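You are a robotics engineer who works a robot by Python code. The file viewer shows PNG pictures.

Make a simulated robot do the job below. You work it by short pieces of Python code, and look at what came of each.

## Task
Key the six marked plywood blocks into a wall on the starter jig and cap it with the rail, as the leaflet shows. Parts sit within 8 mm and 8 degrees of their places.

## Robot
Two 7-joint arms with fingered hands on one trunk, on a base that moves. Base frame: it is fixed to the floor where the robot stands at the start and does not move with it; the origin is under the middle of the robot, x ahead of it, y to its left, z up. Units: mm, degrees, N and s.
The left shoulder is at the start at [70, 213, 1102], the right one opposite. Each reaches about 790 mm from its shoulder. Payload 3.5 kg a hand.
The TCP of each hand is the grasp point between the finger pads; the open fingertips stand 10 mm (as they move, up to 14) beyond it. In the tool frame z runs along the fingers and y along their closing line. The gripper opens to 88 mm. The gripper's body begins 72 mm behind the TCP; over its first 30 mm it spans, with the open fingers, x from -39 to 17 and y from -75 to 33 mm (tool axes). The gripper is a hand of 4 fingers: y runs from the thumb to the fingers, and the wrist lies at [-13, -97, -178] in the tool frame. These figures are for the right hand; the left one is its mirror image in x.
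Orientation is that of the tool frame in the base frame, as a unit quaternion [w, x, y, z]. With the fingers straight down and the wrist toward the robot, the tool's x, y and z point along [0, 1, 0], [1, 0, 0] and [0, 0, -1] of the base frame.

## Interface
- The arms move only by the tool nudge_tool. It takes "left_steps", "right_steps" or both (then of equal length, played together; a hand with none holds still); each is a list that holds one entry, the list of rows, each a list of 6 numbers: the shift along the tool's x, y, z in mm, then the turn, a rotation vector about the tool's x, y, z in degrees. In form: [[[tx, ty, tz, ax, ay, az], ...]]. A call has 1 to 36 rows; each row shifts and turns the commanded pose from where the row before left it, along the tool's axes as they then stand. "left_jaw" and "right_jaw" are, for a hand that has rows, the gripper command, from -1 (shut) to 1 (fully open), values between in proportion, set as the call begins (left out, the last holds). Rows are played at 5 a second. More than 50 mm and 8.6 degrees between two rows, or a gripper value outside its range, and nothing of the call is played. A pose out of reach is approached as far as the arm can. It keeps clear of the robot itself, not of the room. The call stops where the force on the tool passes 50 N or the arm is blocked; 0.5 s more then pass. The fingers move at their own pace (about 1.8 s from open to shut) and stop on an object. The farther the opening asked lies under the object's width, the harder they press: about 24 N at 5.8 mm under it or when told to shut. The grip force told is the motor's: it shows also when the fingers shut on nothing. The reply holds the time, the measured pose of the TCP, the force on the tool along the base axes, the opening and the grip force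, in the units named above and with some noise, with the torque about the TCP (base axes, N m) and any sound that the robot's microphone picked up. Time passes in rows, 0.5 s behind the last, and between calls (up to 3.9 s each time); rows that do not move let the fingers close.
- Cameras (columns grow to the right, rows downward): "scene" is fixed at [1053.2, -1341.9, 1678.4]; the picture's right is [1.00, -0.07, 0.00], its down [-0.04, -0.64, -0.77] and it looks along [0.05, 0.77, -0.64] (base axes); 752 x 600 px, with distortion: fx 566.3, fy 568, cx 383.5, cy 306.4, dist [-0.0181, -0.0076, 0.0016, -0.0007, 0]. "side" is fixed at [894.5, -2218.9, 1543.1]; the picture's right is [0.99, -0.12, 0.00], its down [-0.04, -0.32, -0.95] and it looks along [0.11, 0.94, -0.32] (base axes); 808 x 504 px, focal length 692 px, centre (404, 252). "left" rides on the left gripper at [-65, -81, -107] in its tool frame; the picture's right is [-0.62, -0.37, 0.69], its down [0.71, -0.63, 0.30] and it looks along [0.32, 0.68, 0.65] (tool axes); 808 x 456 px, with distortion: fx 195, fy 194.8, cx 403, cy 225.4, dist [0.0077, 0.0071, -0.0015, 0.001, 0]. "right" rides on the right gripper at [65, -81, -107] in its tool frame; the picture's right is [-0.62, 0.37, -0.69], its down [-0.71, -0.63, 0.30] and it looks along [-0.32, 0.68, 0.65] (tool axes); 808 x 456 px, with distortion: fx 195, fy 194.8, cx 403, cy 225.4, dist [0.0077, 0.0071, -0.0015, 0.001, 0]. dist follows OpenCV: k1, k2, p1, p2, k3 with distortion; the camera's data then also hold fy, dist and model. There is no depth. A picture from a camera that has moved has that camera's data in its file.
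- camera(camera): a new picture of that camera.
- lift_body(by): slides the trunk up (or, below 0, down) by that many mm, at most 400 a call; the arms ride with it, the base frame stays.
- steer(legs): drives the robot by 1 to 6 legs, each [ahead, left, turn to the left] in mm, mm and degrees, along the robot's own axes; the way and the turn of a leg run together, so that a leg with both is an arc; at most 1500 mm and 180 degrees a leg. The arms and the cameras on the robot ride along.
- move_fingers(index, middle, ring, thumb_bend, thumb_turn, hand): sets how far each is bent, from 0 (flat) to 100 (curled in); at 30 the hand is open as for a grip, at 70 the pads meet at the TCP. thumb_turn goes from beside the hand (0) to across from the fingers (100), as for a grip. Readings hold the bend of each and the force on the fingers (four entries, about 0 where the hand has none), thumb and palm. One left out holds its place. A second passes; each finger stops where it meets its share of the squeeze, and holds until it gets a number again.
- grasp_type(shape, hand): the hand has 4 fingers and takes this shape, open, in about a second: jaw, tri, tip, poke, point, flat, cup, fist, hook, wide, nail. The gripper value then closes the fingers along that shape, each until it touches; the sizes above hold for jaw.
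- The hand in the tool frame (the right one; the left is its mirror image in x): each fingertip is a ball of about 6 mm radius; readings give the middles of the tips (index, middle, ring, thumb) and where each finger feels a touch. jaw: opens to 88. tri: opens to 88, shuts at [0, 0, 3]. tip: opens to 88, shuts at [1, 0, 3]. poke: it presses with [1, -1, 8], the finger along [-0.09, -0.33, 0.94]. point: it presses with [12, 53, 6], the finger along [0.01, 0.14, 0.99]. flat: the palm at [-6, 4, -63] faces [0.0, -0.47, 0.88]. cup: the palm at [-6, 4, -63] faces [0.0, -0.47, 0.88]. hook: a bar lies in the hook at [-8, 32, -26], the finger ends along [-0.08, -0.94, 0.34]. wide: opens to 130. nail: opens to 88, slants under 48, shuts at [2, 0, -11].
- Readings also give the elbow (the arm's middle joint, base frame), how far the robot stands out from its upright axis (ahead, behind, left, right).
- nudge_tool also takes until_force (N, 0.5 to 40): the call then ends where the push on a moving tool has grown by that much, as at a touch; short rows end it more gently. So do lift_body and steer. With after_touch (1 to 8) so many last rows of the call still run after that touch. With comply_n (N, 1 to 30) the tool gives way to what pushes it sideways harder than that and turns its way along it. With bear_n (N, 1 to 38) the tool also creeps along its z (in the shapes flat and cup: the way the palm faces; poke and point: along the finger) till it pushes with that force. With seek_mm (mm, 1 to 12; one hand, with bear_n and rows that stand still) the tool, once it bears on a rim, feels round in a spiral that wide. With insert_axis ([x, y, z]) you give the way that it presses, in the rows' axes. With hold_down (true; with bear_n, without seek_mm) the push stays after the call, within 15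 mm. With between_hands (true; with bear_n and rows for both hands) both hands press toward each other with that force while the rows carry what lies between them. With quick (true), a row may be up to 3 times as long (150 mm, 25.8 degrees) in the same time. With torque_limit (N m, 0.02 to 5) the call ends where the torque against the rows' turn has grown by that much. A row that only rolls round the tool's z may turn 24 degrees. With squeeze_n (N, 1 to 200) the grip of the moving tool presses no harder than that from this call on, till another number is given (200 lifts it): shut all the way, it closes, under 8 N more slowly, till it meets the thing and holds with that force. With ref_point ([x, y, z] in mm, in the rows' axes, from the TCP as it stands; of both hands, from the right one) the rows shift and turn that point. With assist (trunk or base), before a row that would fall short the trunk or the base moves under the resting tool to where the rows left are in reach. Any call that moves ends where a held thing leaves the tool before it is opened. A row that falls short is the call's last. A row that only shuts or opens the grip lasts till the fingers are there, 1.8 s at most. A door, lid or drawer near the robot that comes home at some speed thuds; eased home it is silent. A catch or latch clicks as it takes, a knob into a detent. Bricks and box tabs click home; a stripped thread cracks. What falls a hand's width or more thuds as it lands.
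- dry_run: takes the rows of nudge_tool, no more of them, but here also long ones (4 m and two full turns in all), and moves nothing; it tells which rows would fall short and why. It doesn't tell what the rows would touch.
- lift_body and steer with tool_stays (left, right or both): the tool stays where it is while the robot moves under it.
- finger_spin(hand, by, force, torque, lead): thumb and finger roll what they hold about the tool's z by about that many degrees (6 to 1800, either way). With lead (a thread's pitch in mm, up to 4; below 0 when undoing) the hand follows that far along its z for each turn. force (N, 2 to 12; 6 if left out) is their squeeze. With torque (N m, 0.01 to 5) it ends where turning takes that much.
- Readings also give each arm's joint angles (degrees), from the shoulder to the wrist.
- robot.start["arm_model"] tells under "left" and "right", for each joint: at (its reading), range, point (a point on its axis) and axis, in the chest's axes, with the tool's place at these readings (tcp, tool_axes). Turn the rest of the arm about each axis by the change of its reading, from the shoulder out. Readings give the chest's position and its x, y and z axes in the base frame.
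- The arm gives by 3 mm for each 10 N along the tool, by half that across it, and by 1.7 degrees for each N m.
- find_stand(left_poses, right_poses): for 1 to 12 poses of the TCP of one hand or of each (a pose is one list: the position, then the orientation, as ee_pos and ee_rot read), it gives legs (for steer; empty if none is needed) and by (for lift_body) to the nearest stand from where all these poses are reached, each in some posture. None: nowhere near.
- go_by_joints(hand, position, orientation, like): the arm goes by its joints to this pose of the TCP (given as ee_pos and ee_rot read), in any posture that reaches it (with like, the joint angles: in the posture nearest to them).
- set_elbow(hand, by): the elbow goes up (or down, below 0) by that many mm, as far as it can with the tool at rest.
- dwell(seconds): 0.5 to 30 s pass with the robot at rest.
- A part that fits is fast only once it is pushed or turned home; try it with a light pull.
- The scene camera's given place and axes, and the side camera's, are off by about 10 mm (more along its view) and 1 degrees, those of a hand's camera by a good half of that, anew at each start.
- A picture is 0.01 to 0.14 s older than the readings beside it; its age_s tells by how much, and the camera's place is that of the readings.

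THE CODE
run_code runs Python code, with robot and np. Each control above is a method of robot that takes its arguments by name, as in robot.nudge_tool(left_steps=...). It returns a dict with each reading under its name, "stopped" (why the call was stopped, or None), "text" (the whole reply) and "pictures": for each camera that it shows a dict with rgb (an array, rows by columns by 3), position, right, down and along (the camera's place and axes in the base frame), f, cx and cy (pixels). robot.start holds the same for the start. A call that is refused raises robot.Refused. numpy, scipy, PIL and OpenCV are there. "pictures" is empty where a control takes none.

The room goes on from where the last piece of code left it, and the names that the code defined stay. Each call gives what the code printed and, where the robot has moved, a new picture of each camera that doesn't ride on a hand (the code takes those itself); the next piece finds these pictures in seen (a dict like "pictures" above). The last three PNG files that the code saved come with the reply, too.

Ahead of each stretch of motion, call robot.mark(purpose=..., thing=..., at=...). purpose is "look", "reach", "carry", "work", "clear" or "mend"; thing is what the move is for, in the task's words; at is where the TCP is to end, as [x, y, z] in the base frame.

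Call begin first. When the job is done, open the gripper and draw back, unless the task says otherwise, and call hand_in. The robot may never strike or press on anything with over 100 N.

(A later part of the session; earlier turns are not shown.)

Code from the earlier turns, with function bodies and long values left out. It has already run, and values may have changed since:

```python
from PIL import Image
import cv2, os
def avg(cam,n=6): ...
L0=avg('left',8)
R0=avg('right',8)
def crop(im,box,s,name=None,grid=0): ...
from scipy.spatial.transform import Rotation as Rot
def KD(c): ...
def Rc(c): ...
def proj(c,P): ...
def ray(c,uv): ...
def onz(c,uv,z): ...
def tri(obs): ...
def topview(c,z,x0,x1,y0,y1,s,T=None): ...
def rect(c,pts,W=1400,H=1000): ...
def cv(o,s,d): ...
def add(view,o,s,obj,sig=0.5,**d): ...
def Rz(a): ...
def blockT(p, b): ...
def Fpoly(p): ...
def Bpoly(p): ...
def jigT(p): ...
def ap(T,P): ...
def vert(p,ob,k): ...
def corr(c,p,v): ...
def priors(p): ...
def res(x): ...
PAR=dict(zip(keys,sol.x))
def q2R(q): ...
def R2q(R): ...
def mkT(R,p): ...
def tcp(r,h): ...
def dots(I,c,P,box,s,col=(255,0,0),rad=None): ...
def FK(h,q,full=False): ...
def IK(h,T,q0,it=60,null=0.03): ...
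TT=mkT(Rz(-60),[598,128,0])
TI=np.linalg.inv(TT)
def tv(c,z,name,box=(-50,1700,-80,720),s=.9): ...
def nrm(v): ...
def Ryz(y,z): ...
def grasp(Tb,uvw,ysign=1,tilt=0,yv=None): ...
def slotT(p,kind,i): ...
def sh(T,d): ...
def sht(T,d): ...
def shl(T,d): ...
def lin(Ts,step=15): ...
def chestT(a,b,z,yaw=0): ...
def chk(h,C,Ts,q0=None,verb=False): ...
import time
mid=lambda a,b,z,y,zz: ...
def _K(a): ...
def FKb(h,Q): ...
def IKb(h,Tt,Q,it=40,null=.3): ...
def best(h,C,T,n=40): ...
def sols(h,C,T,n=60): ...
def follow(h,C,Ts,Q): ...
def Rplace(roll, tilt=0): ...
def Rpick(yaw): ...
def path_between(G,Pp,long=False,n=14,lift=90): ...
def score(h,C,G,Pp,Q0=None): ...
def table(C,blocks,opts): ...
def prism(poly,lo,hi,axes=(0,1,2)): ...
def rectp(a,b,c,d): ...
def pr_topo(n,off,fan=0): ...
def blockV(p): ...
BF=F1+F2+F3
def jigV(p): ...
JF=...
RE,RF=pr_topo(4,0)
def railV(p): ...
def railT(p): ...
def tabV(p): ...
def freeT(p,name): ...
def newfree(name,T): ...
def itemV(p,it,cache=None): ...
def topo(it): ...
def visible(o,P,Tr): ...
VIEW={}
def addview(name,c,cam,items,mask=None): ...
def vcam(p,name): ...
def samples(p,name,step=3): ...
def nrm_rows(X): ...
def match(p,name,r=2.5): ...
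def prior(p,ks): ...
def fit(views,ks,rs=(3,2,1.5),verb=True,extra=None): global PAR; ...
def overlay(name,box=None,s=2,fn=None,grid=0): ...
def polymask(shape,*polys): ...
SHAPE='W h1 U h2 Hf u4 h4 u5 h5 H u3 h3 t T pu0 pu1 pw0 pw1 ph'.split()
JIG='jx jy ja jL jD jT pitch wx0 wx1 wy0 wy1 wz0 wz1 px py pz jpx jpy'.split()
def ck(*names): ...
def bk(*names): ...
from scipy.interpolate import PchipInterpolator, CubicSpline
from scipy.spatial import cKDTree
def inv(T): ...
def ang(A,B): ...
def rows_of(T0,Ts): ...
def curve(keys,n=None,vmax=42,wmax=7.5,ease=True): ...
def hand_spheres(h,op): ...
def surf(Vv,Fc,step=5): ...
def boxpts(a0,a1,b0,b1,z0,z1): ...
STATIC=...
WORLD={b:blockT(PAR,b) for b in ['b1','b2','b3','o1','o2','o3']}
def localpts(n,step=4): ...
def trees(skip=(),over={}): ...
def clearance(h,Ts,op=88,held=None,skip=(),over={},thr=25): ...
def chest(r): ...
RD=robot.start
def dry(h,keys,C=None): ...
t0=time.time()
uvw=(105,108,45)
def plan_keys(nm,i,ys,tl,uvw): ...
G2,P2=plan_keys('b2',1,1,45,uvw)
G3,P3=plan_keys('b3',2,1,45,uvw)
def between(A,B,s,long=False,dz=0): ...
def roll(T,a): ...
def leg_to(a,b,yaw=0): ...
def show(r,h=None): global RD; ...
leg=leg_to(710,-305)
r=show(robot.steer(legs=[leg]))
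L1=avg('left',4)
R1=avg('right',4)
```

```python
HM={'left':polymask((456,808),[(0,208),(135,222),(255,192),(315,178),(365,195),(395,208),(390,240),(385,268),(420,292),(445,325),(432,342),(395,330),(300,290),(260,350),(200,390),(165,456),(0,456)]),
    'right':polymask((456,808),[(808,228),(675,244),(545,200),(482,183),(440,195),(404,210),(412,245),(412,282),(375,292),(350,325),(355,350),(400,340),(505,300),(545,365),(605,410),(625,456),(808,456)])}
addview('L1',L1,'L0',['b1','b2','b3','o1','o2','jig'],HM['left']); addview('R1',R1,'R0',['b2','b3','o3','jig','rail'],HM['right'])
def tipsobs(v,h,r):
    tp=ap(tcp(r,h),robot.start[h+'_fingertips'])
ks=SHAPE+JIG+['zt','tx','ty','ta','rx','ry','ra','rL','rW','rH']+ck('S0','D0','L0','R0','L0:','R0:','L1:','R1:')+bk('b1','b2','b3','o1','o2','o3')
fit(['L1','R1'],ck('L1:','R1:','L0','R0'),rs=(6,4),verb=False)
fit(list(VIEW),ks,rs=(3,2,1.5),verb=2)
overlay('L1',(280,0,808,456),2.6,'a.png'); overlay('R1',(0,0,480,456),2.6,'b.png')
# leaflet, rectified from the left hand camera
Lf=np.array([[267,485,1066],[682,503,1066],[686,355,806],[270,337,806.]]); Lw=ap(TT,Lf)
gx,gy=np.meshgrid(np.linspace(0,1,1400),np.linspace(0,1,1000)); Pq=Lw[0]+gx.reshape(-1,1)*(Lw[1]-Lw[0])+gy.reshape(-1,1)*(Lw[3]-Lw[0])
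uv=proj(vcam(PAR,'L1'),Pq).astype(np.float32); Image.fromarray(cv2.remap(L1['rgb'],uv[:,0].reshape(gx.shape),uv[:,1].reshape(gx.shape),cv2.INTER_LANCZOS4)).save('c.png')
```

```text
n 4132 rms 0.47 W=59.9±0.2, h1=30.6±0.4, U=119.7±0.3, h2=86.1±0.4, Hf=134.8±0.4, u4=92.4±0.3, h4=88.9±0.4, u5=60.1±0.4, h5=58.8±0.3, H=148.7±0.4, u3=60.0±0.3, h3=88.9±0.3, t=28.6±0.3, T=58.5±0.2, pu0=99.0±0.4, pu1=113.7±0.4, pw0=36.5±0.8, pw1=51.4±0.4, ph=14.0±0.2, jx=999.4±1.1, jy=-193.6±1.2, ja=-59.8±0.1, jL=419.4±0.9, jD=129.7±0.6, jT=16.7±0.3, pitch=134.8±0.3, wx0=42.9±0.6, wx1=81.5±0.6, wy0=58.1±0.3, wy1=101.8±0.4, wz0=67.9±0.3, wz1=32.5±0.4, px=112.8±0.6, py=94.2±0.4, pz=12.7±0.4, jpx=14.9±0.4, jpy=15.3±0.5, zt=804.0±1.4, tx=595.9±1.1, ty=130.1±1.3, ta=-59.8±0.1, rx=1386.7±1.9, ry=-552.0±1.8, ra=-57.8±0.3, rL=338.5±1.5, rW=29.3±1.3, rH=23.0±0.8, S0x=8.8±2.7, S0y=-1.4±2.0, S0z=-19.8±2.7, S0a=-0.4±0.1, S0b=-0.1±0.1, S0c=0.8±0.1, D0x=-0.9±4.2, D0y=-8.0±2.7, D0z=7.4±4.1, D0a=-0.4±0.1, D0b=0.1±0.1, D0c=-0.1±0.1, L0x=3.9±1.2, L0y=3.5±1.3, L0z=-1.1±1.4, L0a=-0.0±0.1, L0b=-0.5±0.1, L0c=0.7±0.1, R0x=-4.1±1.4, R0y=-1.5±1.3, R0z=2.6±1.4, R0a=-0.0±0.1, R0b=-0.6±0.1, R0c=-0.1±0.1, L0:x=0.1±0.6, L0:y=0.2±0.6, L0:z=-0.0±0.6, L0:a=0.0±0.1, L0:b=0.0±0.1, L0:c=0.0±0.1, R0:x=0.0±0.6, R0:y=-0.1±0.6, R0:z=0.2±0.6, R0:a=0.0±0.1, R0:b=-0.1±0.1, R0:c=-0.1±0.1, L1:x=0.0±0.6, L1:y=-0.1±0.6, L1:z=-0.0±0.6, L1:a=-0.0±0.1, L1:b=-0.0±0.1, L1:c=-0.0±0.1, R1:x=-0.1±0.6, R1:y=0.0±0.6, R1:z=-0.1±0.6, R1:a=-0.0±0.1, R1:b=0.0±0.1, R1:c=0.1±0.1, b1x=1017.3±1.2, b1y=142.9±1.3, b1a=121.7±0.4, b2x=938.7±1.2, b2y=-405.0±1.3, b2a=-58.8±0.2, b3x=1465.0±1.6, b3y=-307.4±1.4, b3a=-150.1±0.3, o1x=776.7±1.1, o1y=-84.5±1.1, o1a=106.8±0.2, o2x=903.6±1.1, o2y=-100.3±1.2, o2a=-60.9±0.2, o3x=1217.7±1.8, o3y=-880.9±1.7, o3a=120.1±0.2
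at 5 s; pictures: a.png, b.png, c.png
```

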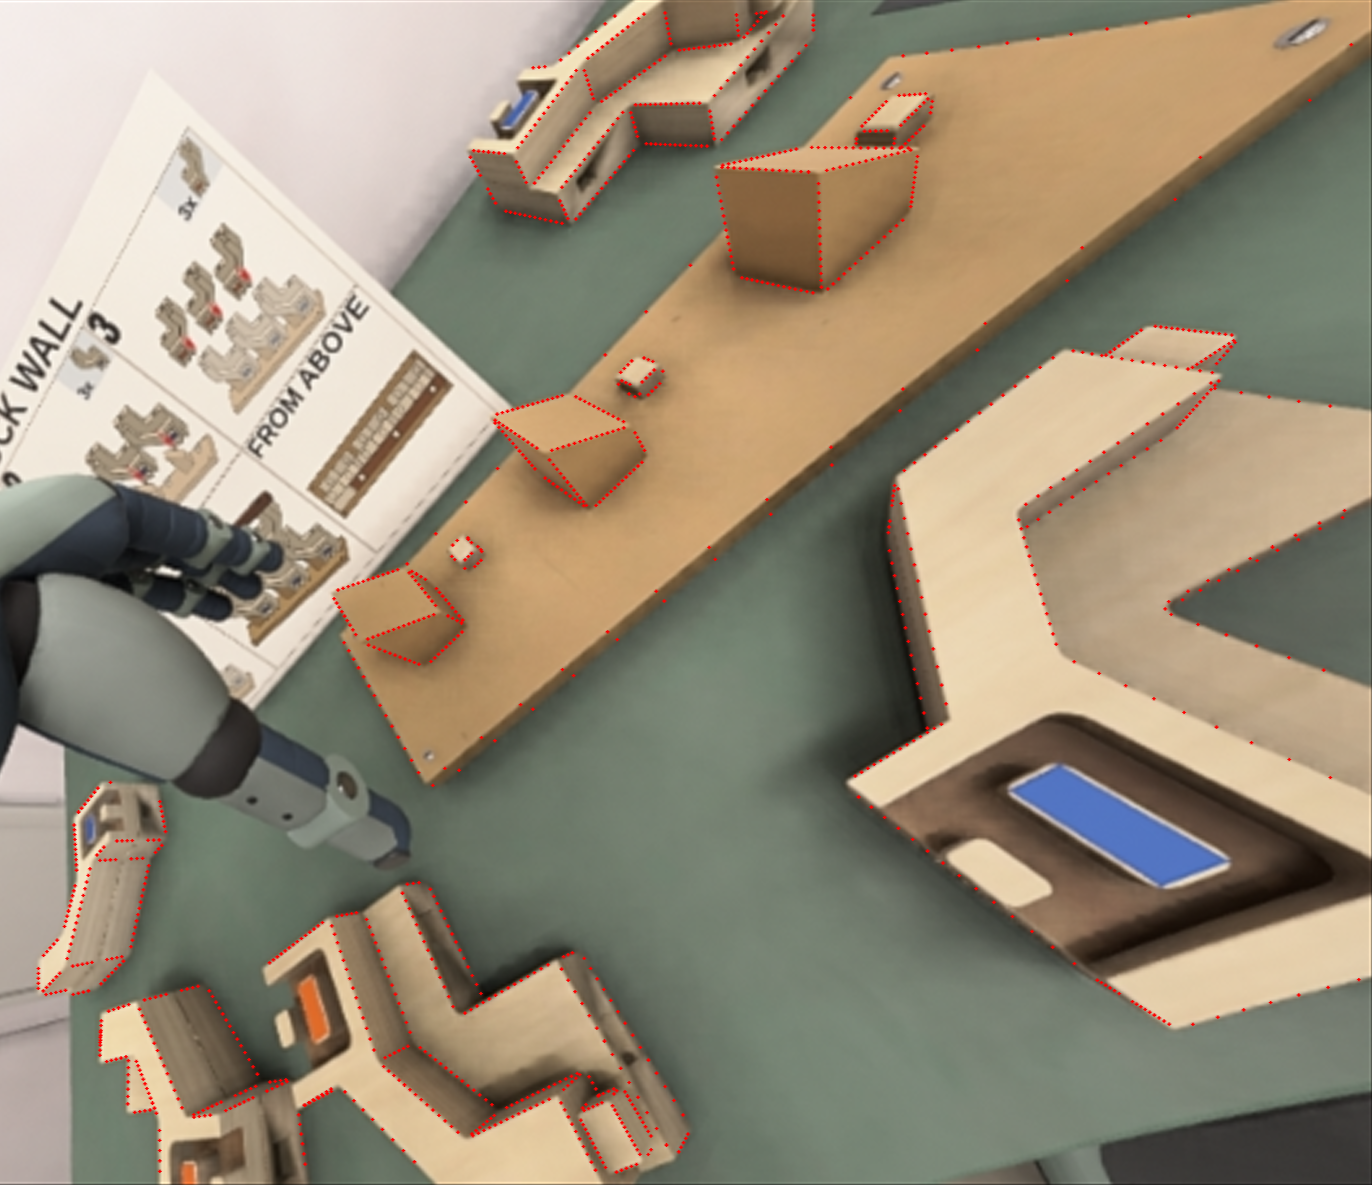

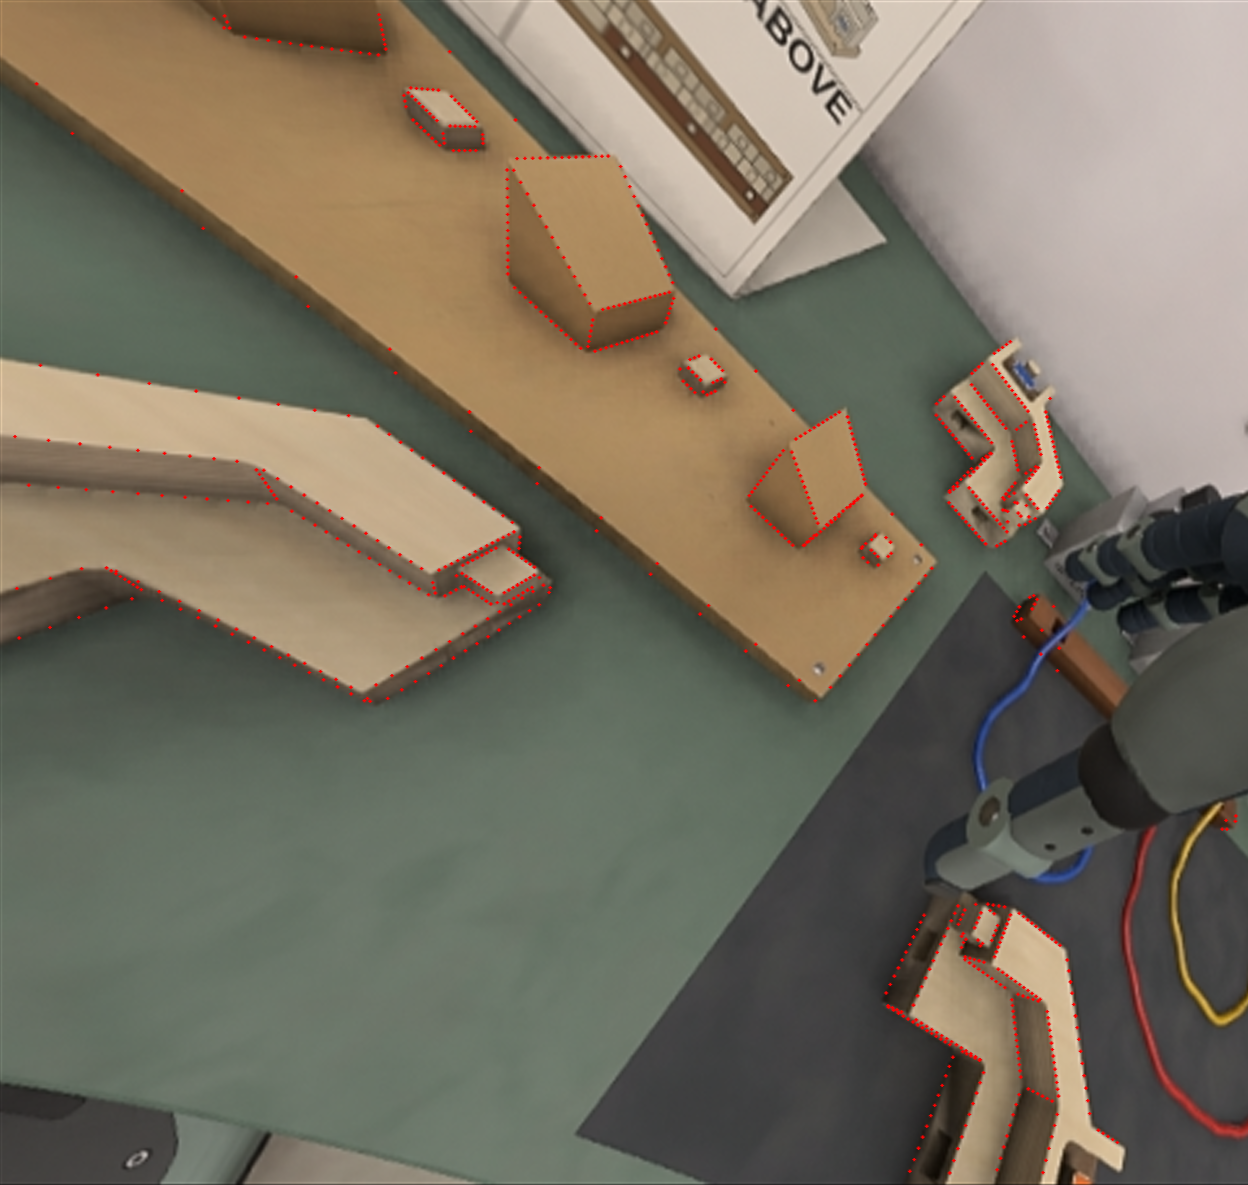

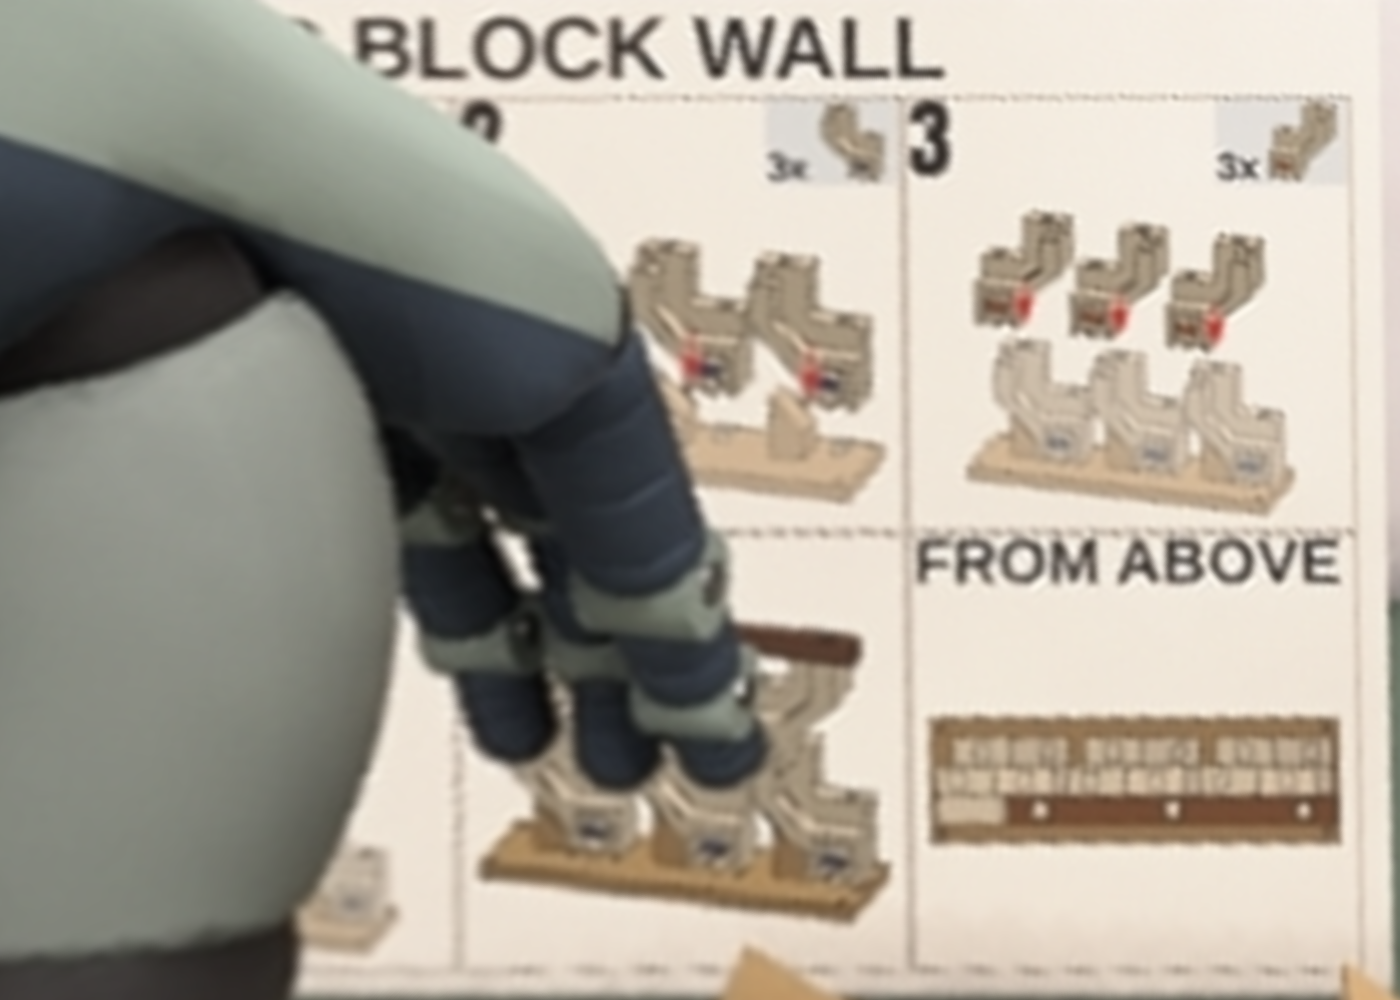

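```python
WORLD={b:blockT(PAR,b) for b in ['b1','b2','b3','o1','o2','o3']}; WORLD['rail']=railT(PAR)
def camT(c): return mkT(Rc(c).T,c['position'])
PAIRS={'left':[inv(tcp(robot.start,'left'))@camT(L0),inv(tcp(RD,'left'))@camT(L1)],'right':[inv(tcp(robot.start,'right'))@camT(R0),inv(tcp(RD,'right'))@camT(R1)]}
def TC(h):
    L=PAIRS[h]; s=1 if h=='right' else -1; p=np.mean([T[:3,3] for T in L],0); p0=np.array([65*s,-81,-107.])
    return mkT(Rot.from_matrix([T[:3,:3] for T in L]).mean().as_matrix(),p0+np.clip(p-p0,-.5,.5))
def now(h,pair=False):
    c=robot.camera(camera=h)['pictures'][h]
    if pair: PAIRS[h].append(inv(tcp(RD,h))@camT(c))
    return camT(c)@inv(TC(h))
print([T[:3,3] for T in PAIRS['right']],[T[:3,3] for T in PAIRS['left']])
def jaw(mm): return float(np.clip(mm/44-1,-1,1))
def play(h,Ts,T0=None,j=None,**kw):
    T0=now(h) if T0 is None else T0; rows=rows_of(T0,Ts); a={h+'_steps':[rows]}
    if j is not None: a[h+'_jaw']=j
    r=show(robot.nudge_tool(**a,**kw),h); T=now(h,True); print('  off target',TI[:3,:3]@(T[:3,3]-Ts[-1][:3,3]),round(ang(T,Ts[-1]),2),'rows',len(rows)); return r
def mark(p,t,T): robot.mark(purpose=p,thing=t,at=[round(float(x),1) for x in T[:3,3]])
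UVW=(106,104,48); G=grasp(WORLD['b2'],UVW,1,45); pre=shl(G,(0,0,-55))
T0=now('right'); Ts=curve([T0,pre]); clearance('right',Ts+curve([pre,G]),op=60)
print(dry('right',[pre,G])['text'])
mark('reach','blue-marked block in front of the jig',G)
r=play('right',Ts,T0,jaw(60)); print(r['right_fingertips'],list(r['pictures']))
R2=avg('right',3); L2=avg('left',3)
addview('R2',R2,'R0',['b2','b3','o2','o1','jig'],HM['right'])
overlay('R2',None,1.8,'a.png'); Image.fromarray(L2['rgb']).save('b.png')
```

```text
[array([  63.9,  -81.8, -110.4]), array([  64.4,  -82.7, -110.3])] [array([ -67.4,  -82.2, -106.6]), array([ -65.4,  -83. , -107.4])]
   ('hand', 'b2') 8:17(s9) 9:16(s9) 10:12(s0)
   ('hand', 'jig') 10:15(s14)
every row is in reach
right fingertips at the last pose, as now bent (base frame): [[1121.0, -411.0, 855.0], [1126.0, -418.0, 845.0], [1133.0, -428.0, 837.0], [1038.0, -465.0, 853.0]]
t=7.4 stopped=None
 right: tab [772.8 136.  889.1] F [-0.3, 0.3, -0.2] Tq [0.01, -0.02, 0.0] w 60.7 gf 0.0 ff [0.0, 0.0, 0.1, 0.0, 0.0, 0.0] q [130  29  14 131 -22  27 -12] {"right joints allow a turn about the tool's z of": [230.0, -220.0]}
  off target [-0.4 -1.5  0.3] 0.13 rows 8
[[5.2, 37.1, 4.3], [-9.2, 36.1, 2.8], [-23.2, 36.0, 0.2], [-0.4, -36.5, 2.9]] []
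at 7 s; pictures: scene, side, a.png, b.png
```

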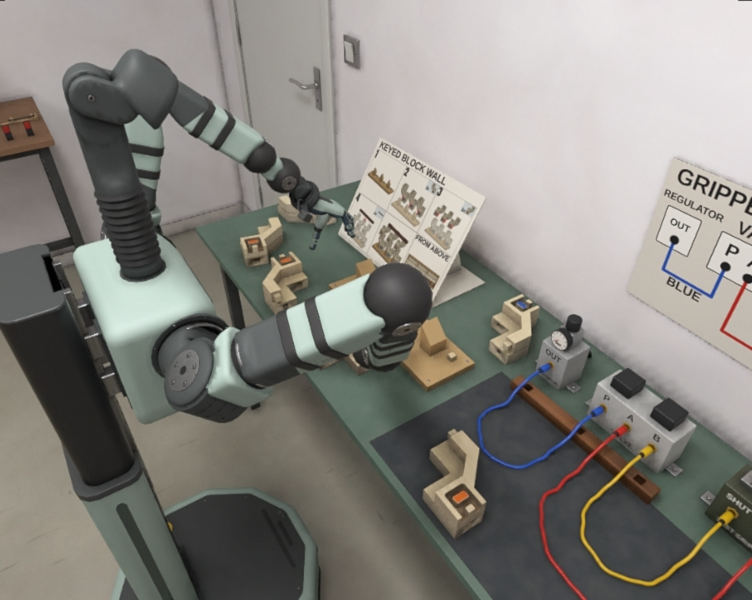

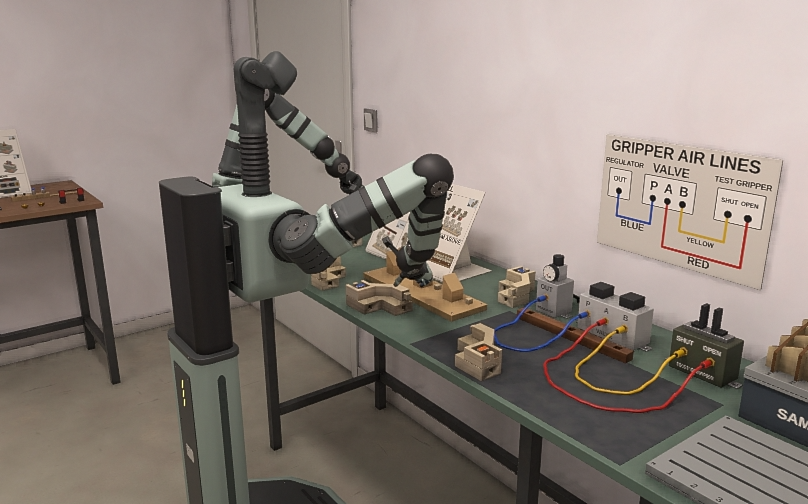

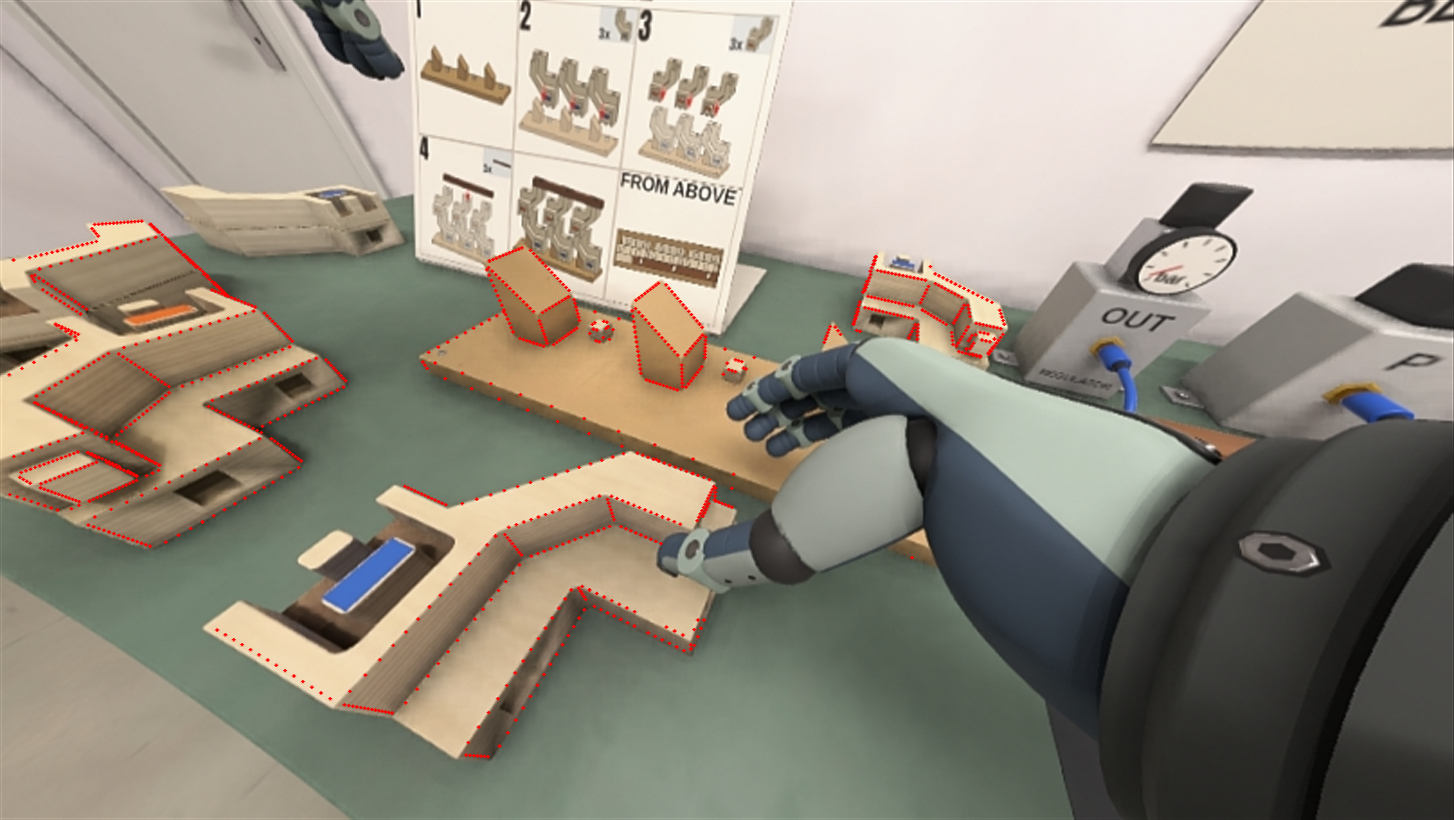

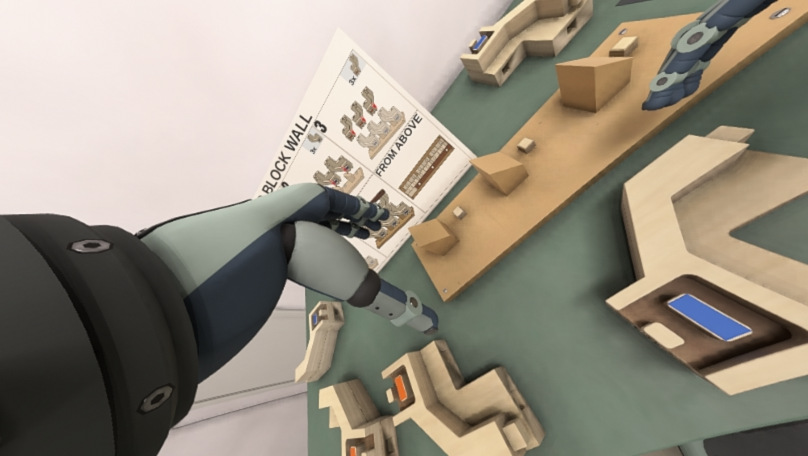

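```python
print([T[:3,3] for T in PAIRS['right']])
def TC(h):
    L=PAIRS[h]; return mkT(Rot.from_matrix([T[:3,:3] for T in L]).mean().as_matrix(),np.mean([T[:3,3] for T in L],0))
VIEW['R2']['items']=['b1','b2','b3','o1','o2','jig']
ks=SHAPE+JIG+['zt','tx','ty','ta','rx','ry','ra','rL','rW','rH']+ck('S0','D0','L0','R0','L0:','R0:','L1:','R1:','R2:')+bk('b1','b2','b3','o1','o2','o3')
fit(['R2'],ck('R2:','R0'),rs=(5,3),verb=False)
fit(list(VIEW),ks,rs=(2.5,1.5),verb=2)
I=overlay('R2',(100,130,600,440),2.8); tp=ap(tcp(RD,'right'),RD['right_fingertips']); dots(I,vcam(PAR,'R2'),tp,np.array((100,130,600,440)),2.8,(0,255,0),6); Image.fromarray(I).save('a.png')
I=crop(L2,(620,0,808,130),6); c=corr(L2,PAR,'L0'); dots(I,c,tp,np.array((620,0,808,130)),6,(0,255,0),1); Image.fromarray(I).save('b.png')
```

```text
[array([  63.9,  -81.8, -110.4]), array([  64.4,  -82.7, -110.3]), array([  66.7,  -81.7, -108.6])]
n 5187 rms 0.48 W=59.9±0.2, h1=30.5±0.3, U=119.8±0.3, h2=86.1±0.4, Hf=134.8±0.3, u4=92.5±0.2, h4=88.9±0.4, u5=60.0±0.3, h5=58.8±0.3, H=148.8±0.3, u3=60.1±0.2, h3=88.9±0.3, t=28.5±0.2, T=58.3±0.2, pu0=99.0±0.3, pu1=113.7±0.3, pw0=36.4±0.3, pw1=51.4±0.2, ph=14.1±0.2, jx=999.9±1.0, jy=-194.5±1.0, ja=-59.8±0.1, jL=419.6±0.8, jD=129.9±0.5, jT=16.5±0.3, pitch=134.9±0.3, wx0=43.0±0.5, wx1=81.5±0.5, wy0=58.2±0.2, wy1=101.9±0.4, wz0=67.9±0.3, wz1=32.5±0.3, px=112.9±0.5, py=94.3±0.4, pz=12.7±0.3, jpx=14.9±0.4, jpy=15.3±0.5, zt=804.4±1.0, tx=596.1±1.0, ty=129.0±1.0, ta=-59.8±0.1, rx=1387.4±1.8, ry=-553.1±1.6, ra=-57.8±0.3, rL=338.7±1.5, rW=29.3±1.3, rH=22.9±0.8, S0x=9.7±2.6, S0y=-1.1±1.9, S0z=-21.3±2.5, S0a=-0.4±0.1, S0b=-0.1±0.1, S0c=0.9±0.1, D0x=0.2±4.0, D0y=-7.9±2.6, D0z=5.7±3.8, D0a=-0.4±0.1, D0b=0.1±0.1, D0c=-0.1±0.1, L0x=4.5±1.1, L0y=2.7±1.1, L0z=-1.6±1.2, L0a=-0.0±0.1, L0b=-0.5±0.1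, L0c=0.7±0.1, R0x=-3.0±1.1, R0y=-1.1±1.1, R0z=3.2±1.1, R0a=-0.0±0.1, R0b=-0.6±0.1, R0c=-0.1±0.1, L0:x=0.1±0.6, L0:y=0.1±0.6, L0:z=0.1±0.6, L0:a=0.0±0.1, L0:b=0.0±0.1, L0:c=0.0±0.1, R0:x=-0.0±0.6, R0:y=-0.1±0.6, R0:z=0.1±0.6, R0:a=0.0±0.1, R0:b=-0.1±0.1, R0:c=-0.0±0.1, L1:x=0.1±0.6, L1:y=-0.1±0.6, L1:z=-0.1±0.6, L1:a=-0.0±0.1, L1:b=-0.0±0.1, L1:c=-0.0±0.1, R1:x=-0.2±0.6, R1:y=0.3±0.6, R1:z=-0.6±0.5, R1:a=-0.0±0.1, R1:b=0.0±0.1, R1:c=0.1±0.1, R2:x=0.1±0.6, R2:y=-0.2±0.6, R2:z=0.6±0.6, R2:a=0.0±0.1, R2:b=0.0±0.1, R2:c=-0.0±0.1, b1x=1017.6±1.1, b1y=142.0±1.2, b1a=121.7±0.3, b2x=939.2±1.1, b2y=-406.0±1.0, b2a=-58.9±0.1, b3x=1465.9±1.4, b3y=-308.5±1.2, b3a=-150.2±0.2, o1x=777.1±1.0, o1y=-85.5±0.9, o1a=106.9±0.2, o2x=903.9±1.0, o2y=-101.3±1.0, o2a=-60.8±0.1, o3x=1218.4±1.6, o3y=-882.1±1.5, o3a=120.2±0.2
at 7 s; pictures: a.png, b.png
```

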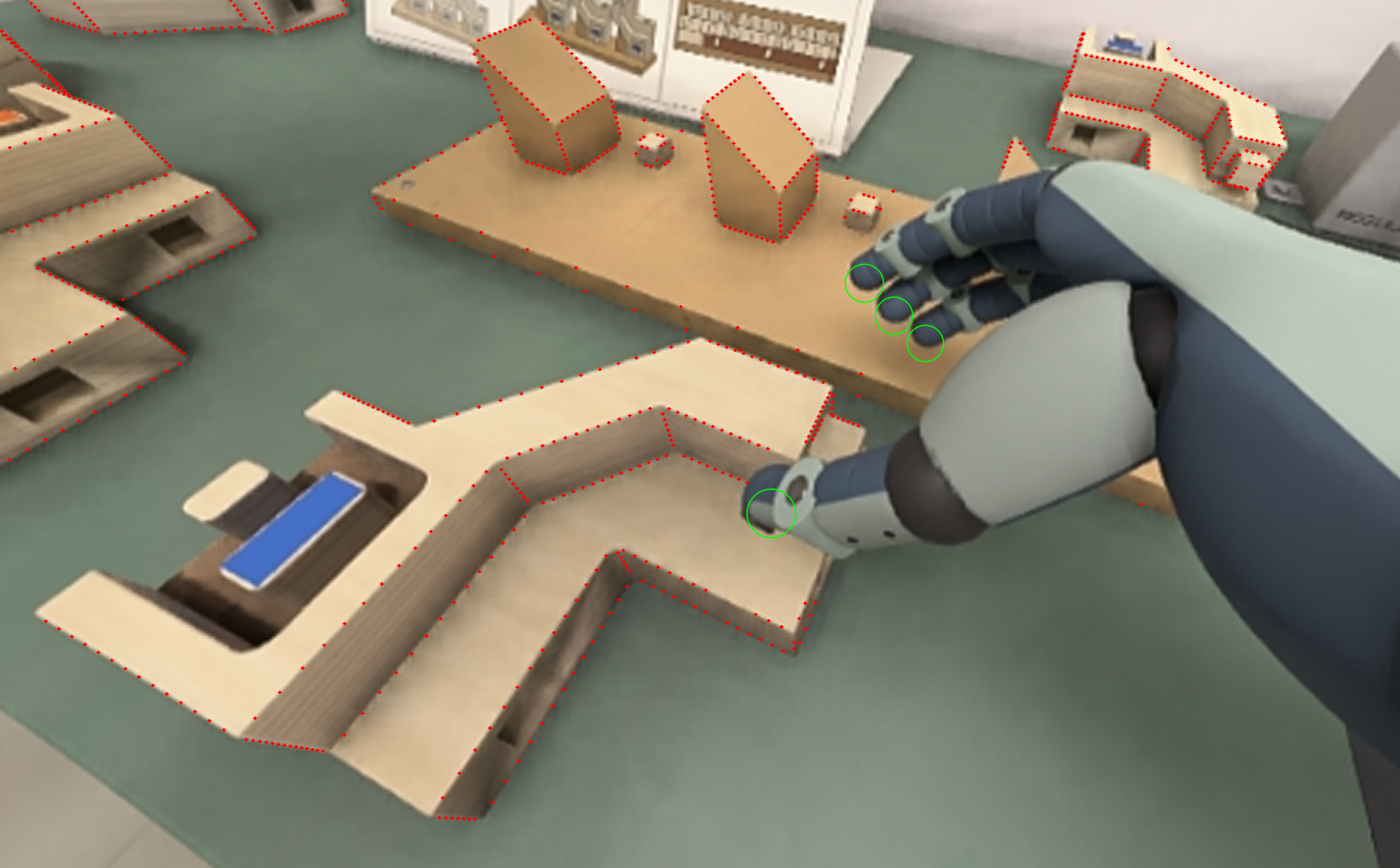

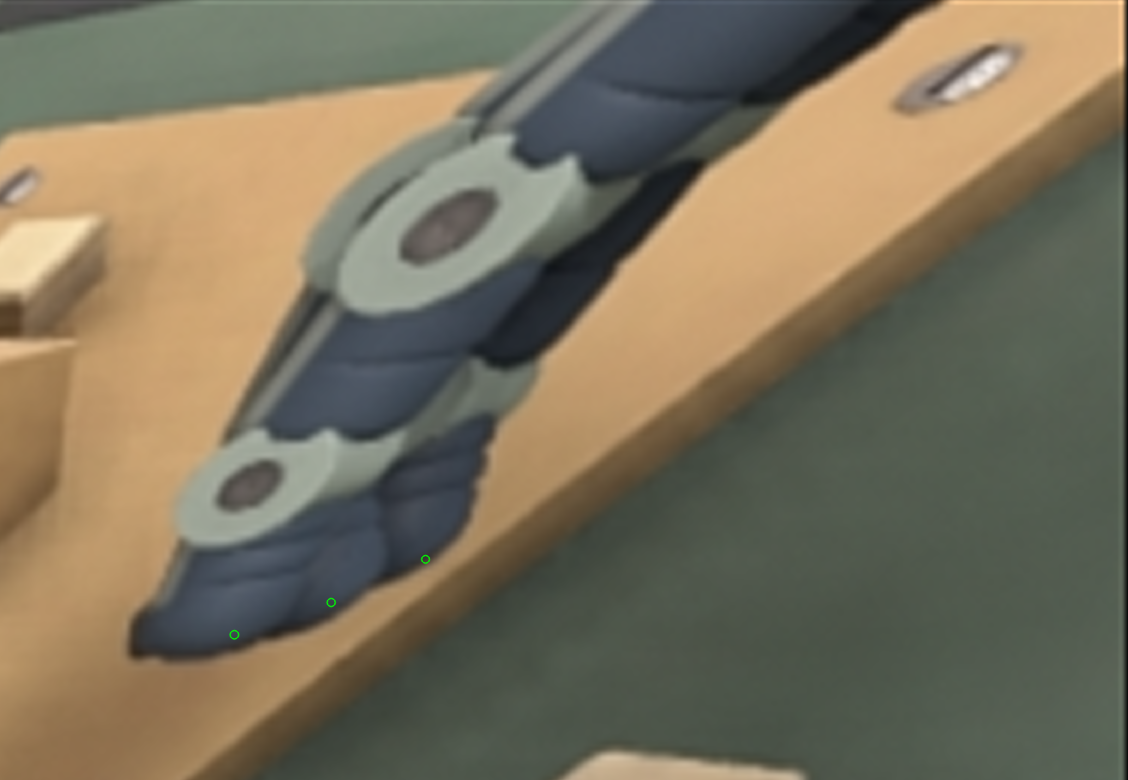

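```python
WORLD={b:blockT(PAR,b) for b in ['b1','b2','b3','o1','o2','o3']}; WORLD['rail']=railT(PAR)
G=grasp(WORLD['b2'],UVW,1,45); T0=now('right')
r=play('right',curve([T0,G],n=4),T0)
r=show(robot.nudge_tool(right_steps=[[[0,0,0,0,0,0]]],right_jaw=-1),'right'); print(r['right_fingertips'],r['right_bend']); print(r['text'][-600:])
def held(h,nm,name,Tguess,items=('jig',),n=2,mask=None,rs=(6,3,2,1.5),cam=None):
    c=avg(cam or h,n); it=nm+'@'+name; newfree(it,Tguess); hh=cam or h
    addview(name,c,'R0' if hh=='right' else 'L0',[it]+list(items),HM[hh] if mask is None else mask)
    fit([name],ck(it+'.'),rs=rs); return freeT(PAR,it)
def rel(A,B,ref=(30,0,15)):
    # B against A, in table axes: shift of the socket and turn
    return 'd',TI[:3,:3]@(ap(B,ref)-ap(A,ref)),'rot',TI[:3,:3]@np.degrees(Rot.from_matrix(B[:3,:3]@A[:3,:3].T).as_rotvec())
Tb=held('right','b2','R3',WORLD['b2']); print(rel(WORLD['b2'],Tb))
overlay('R3',(150,100,650,456),2.8,'a.png')
```

```text
t=9.1 stopped=None
 right: tab [738.1 136.3 852. ] F [0.3, -0.5, 0.2] Tq [0.01, 0.0, 0.0] w 60.8 gf 0.1 ff [0.0, 0.0, 0.1, 0.1, 0.0, 0.0] q [119  23  19 127 -24  34 -12] {"right joints allow a turn about the tool's z of": [230.0, -210.0]}
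  off target [ 0.7  0.1 -1.3] 0.22 rows 4
t=11.4 stopped=None
 right: tab [737.7 136.2 851.8] F [0.0, -0.4, 0.2] Tq [0.06, -0.05, 0.08] w 18.7 gf 23.8 ff [13.7, 6.8, 3.8, 0.0, 25.0, 0.1] q [119  23  19 127 -24  34 -13] {'left_mean force': [0.17, 0.29, -0.12], 'right_mean force': [0.1, 0.03, -0.1], 'right_touch': [[4.4, 11.5, 2.2], [-8.4, 11.8, 2.6], [-22.9, 11.5, 0.2], [-0.7, -16.2, 2.5]], "right joints allow a turn about the tool's z of": [230.0, -210.0]}
[[4.5, 15.9, 2.9], [-8.9, 15.6, 3.6], [-22.8, 15.0, 0.2], [-0.3, -19.2, 1.7]] [62.0, 62.0, 62.0, 58.0, 100.0]
: [[4.5, 15.9, 2.9], [-8.9, 15.6, 3.6], [-22.8, 15.0, 0.2], [-0.3, -19.2, 1.7]]
right_touch: [[4.4, 11.5, 2.2], [-8.4, 11.8, 2.6], [-22.9, 11.5, 0.2], [-0.7, -16.2, 2.5]]
right_joint angles: [119.4, 22.7, 19.0, 127.4, -23.9, 34.5, -12.6]
right_elbow: [1127.7, -758.0, 1214.2]
right joints allow a turn about the tool's z of: [230.0, -210.0]
trunk travel left (down, up): [-665.0, 175.0]
robot x, y, heading: [689.4, -640.0, 30.2]
stands out: [537.0, 265.0, 266.0, 386.0]
chest position: [690.6, -642.0, 1101.1]
chest axes: [[0.8669, 0.4985, -0.0028], [-0.4985, 0.8669, 0.0004], [0.0026, 0.0011, 1.0]]
n 416 rms 0.58 b2@R3.x=-2.1±0.1, b2@R3.y=-0.5±0.1, b2@R3.z=-0.6±0.2, b2@R3.a=0.2±0.3, b2@R3.b=-0.0±0.3, b2@R3.c=-0.9±0.1
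('d', array([-1.1, -1. , -0.5]), 'rot', array([ 0.1,  0.2, -0.9]))
at 11 s; pictures: scene, side, a.png
```

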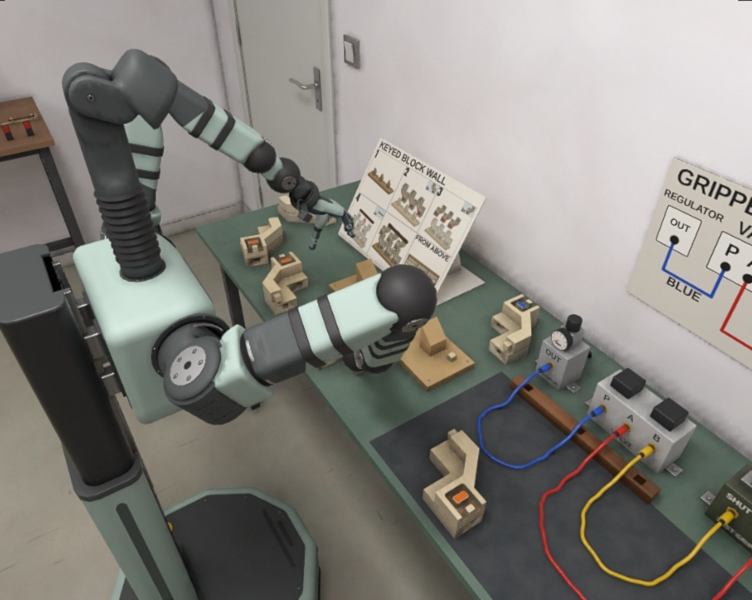

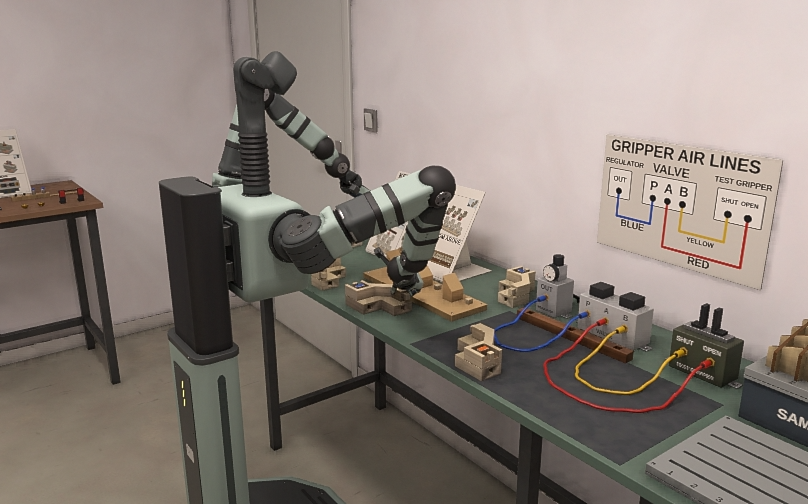

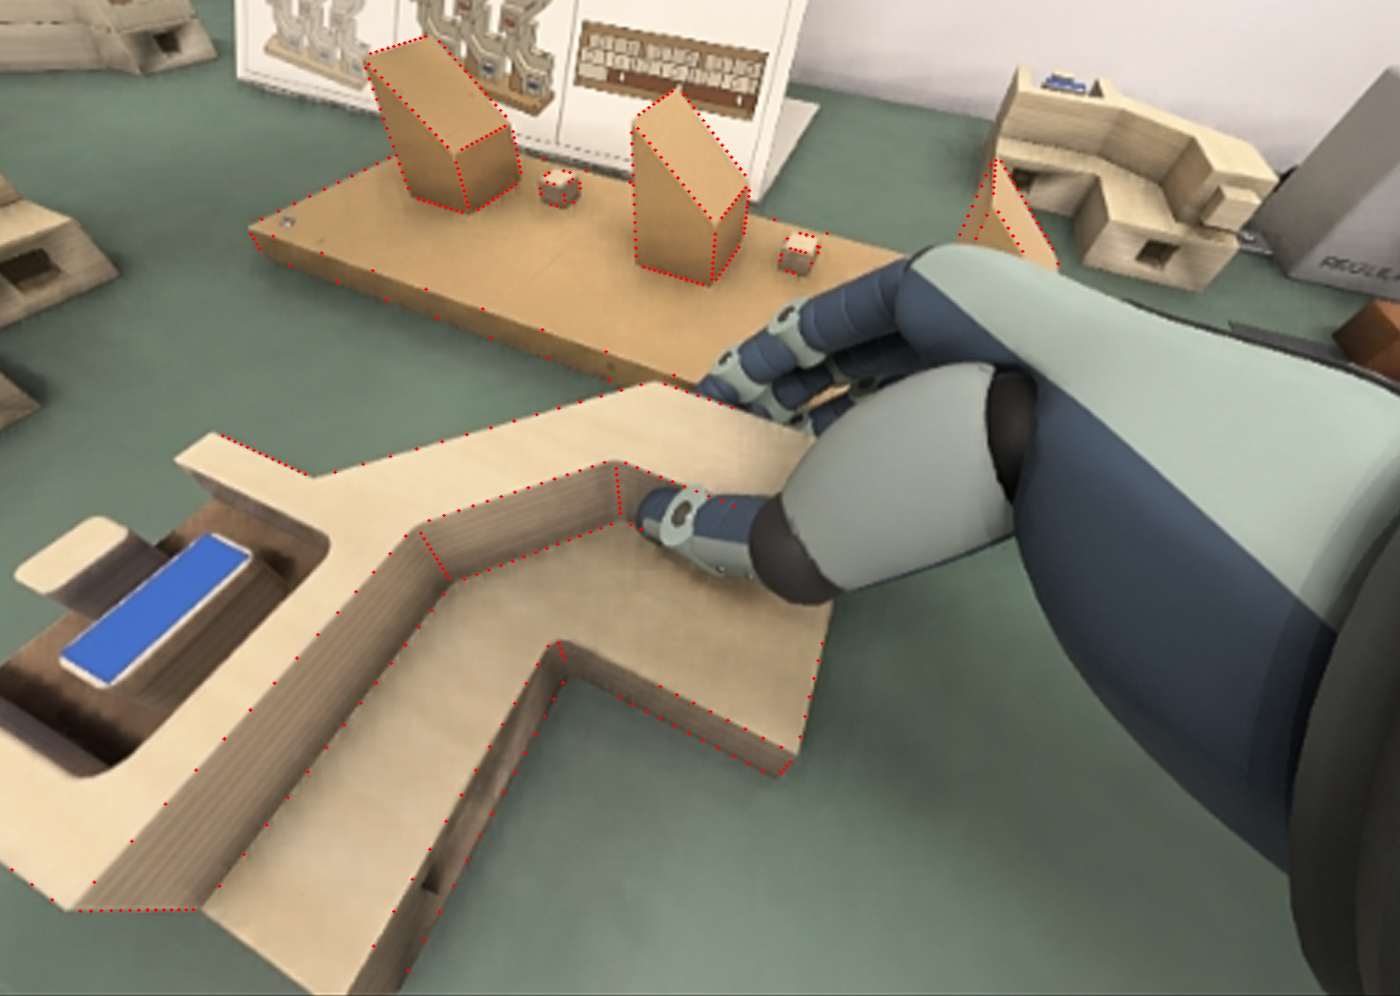

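```python
def slotT(p,kind,i):
    J=jigT(p); x=p['px']+i*p['pitch']; cu=30; cw=SW
    if kind=='b': return J@mkT(np.array([[-1,0,0],[0,0,-1],[0,1,0.]]),[x+cu,p['py']+cw,0])
SW=14.3
T0=now('right'); H=inv(T0)@Tb   # block in the tool frame
Sl=slotT(PAR,'b',1); Pl=Sl@inv(H); hov=sht(Pl,(3,-30,50))
keys=[T0,sh(between(T0,hov,.08),(0,0,22)),sht(between(T0,hov,.5),(10,-45,55)),hov]
Ts=curve(keys,wmax=6.5); clearance('right',Ts,op=27,held=('b2',H),thr=35); print(len(Ts),dry('right',Ts)['text'][:60])
```

```text
('hand', 'jig') 0:34(s14)
   ('held', 'jig') 0:34 1:32 14:34 15:25 16:31 17:14 18:15 19:16
   ('held', 'table') 0:4 1:11 2:14 3:18 4:21 5:24 6:26 7:28 8:28 9:26 10:25 11:25 12:27 13:30 14:35
20 every row is in reach
right fingertips at the last pose, as
at 11 s; pictures: scene, side
```

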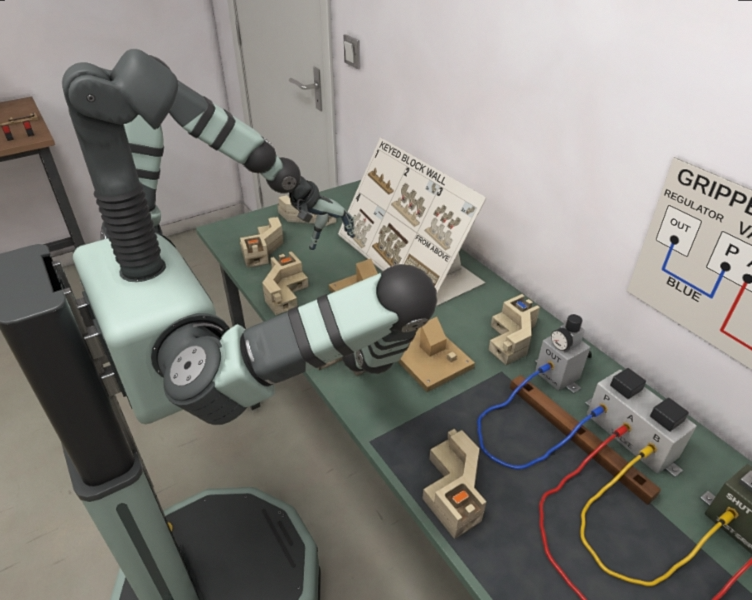

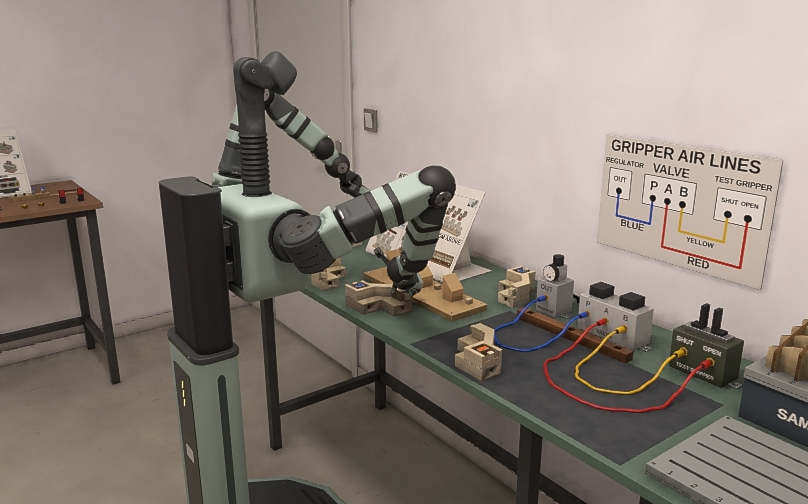

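```python
hov=sht(Pl,(10,-30,56))
keys=[T0,sh(between(T0,hov,.08),(0,0,24)),sht(between(T0,hov,.5),(10,-45,62)),hov]
Ts=curve(keys,wmax=6.5)
mark('carry','blue-marked block to the middle pin of the jig',Pl)
r=play('right',Ts,T0); print(r['right_fingertips'])
T1=now('right'); Tb=held('right','b2','R4',T1@H,rs=(10,6,3,2,1.5)); print('slip',rel(T1@H,Tb)); print('to slot',rel(Sl,Tb))
L4=avg('left',2); addview('L4',L4,'L0',['b2@R4','jig'],HM['left'])
overlay('R4',(150,100,650,456),2.8,'a.png'); overlay('L4',(380,0,808,330),3,'b.png')
```

```text
t=15.9 stopped=None
 right: tab [663.6 220.  982. ] F [0.8, -0.4, -3.2] Tq [0.08, 0.15, 0.02] w 16.7 gf 23.3 ff [16.1, 5.8, 2.0, 0.1, 24.1, 0.0] q [148  -8  23 112 -15  15 -82] {'right_touch': [[7.1, 11.9, 3.4], [-8.9, 10.9, 3.8], [-22.1, 10.0, 0.7], [2.1, -16.4, 1.4]], "right joints allow a turn about the tool's z of": [70.0, -40.0]}
  off target [2.7 2.7 0.1] 0.37 rows 20
[[6.1, 15.6, 2.9], [-9.5, 15.0, 3.7], [-21.9, 13.4, -0.5], [2.6, -19.0, 3.0]]
n 165 rms 0.89 b2@R4.x=-5.2±0.5, b2@R4.y=-1.4±0.4, b2@R4.z=-2.5±0.3, b2@R4.a=-2.8±0.4, b2@R4.b=12.8±0.7, b2@R4.c=12.1±0.6
slip ('d', array([ -8.2, -15.5,  -6.2]), 'rot', array([-12.5,   3.9,  12.1]))
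to slot ('d', array([  4.2, -43.1,  49.4]), 'rot', array([-12.6,   4.2,  11.8]))
at 16 s; pictures: scene, side, a.png, b.png
```

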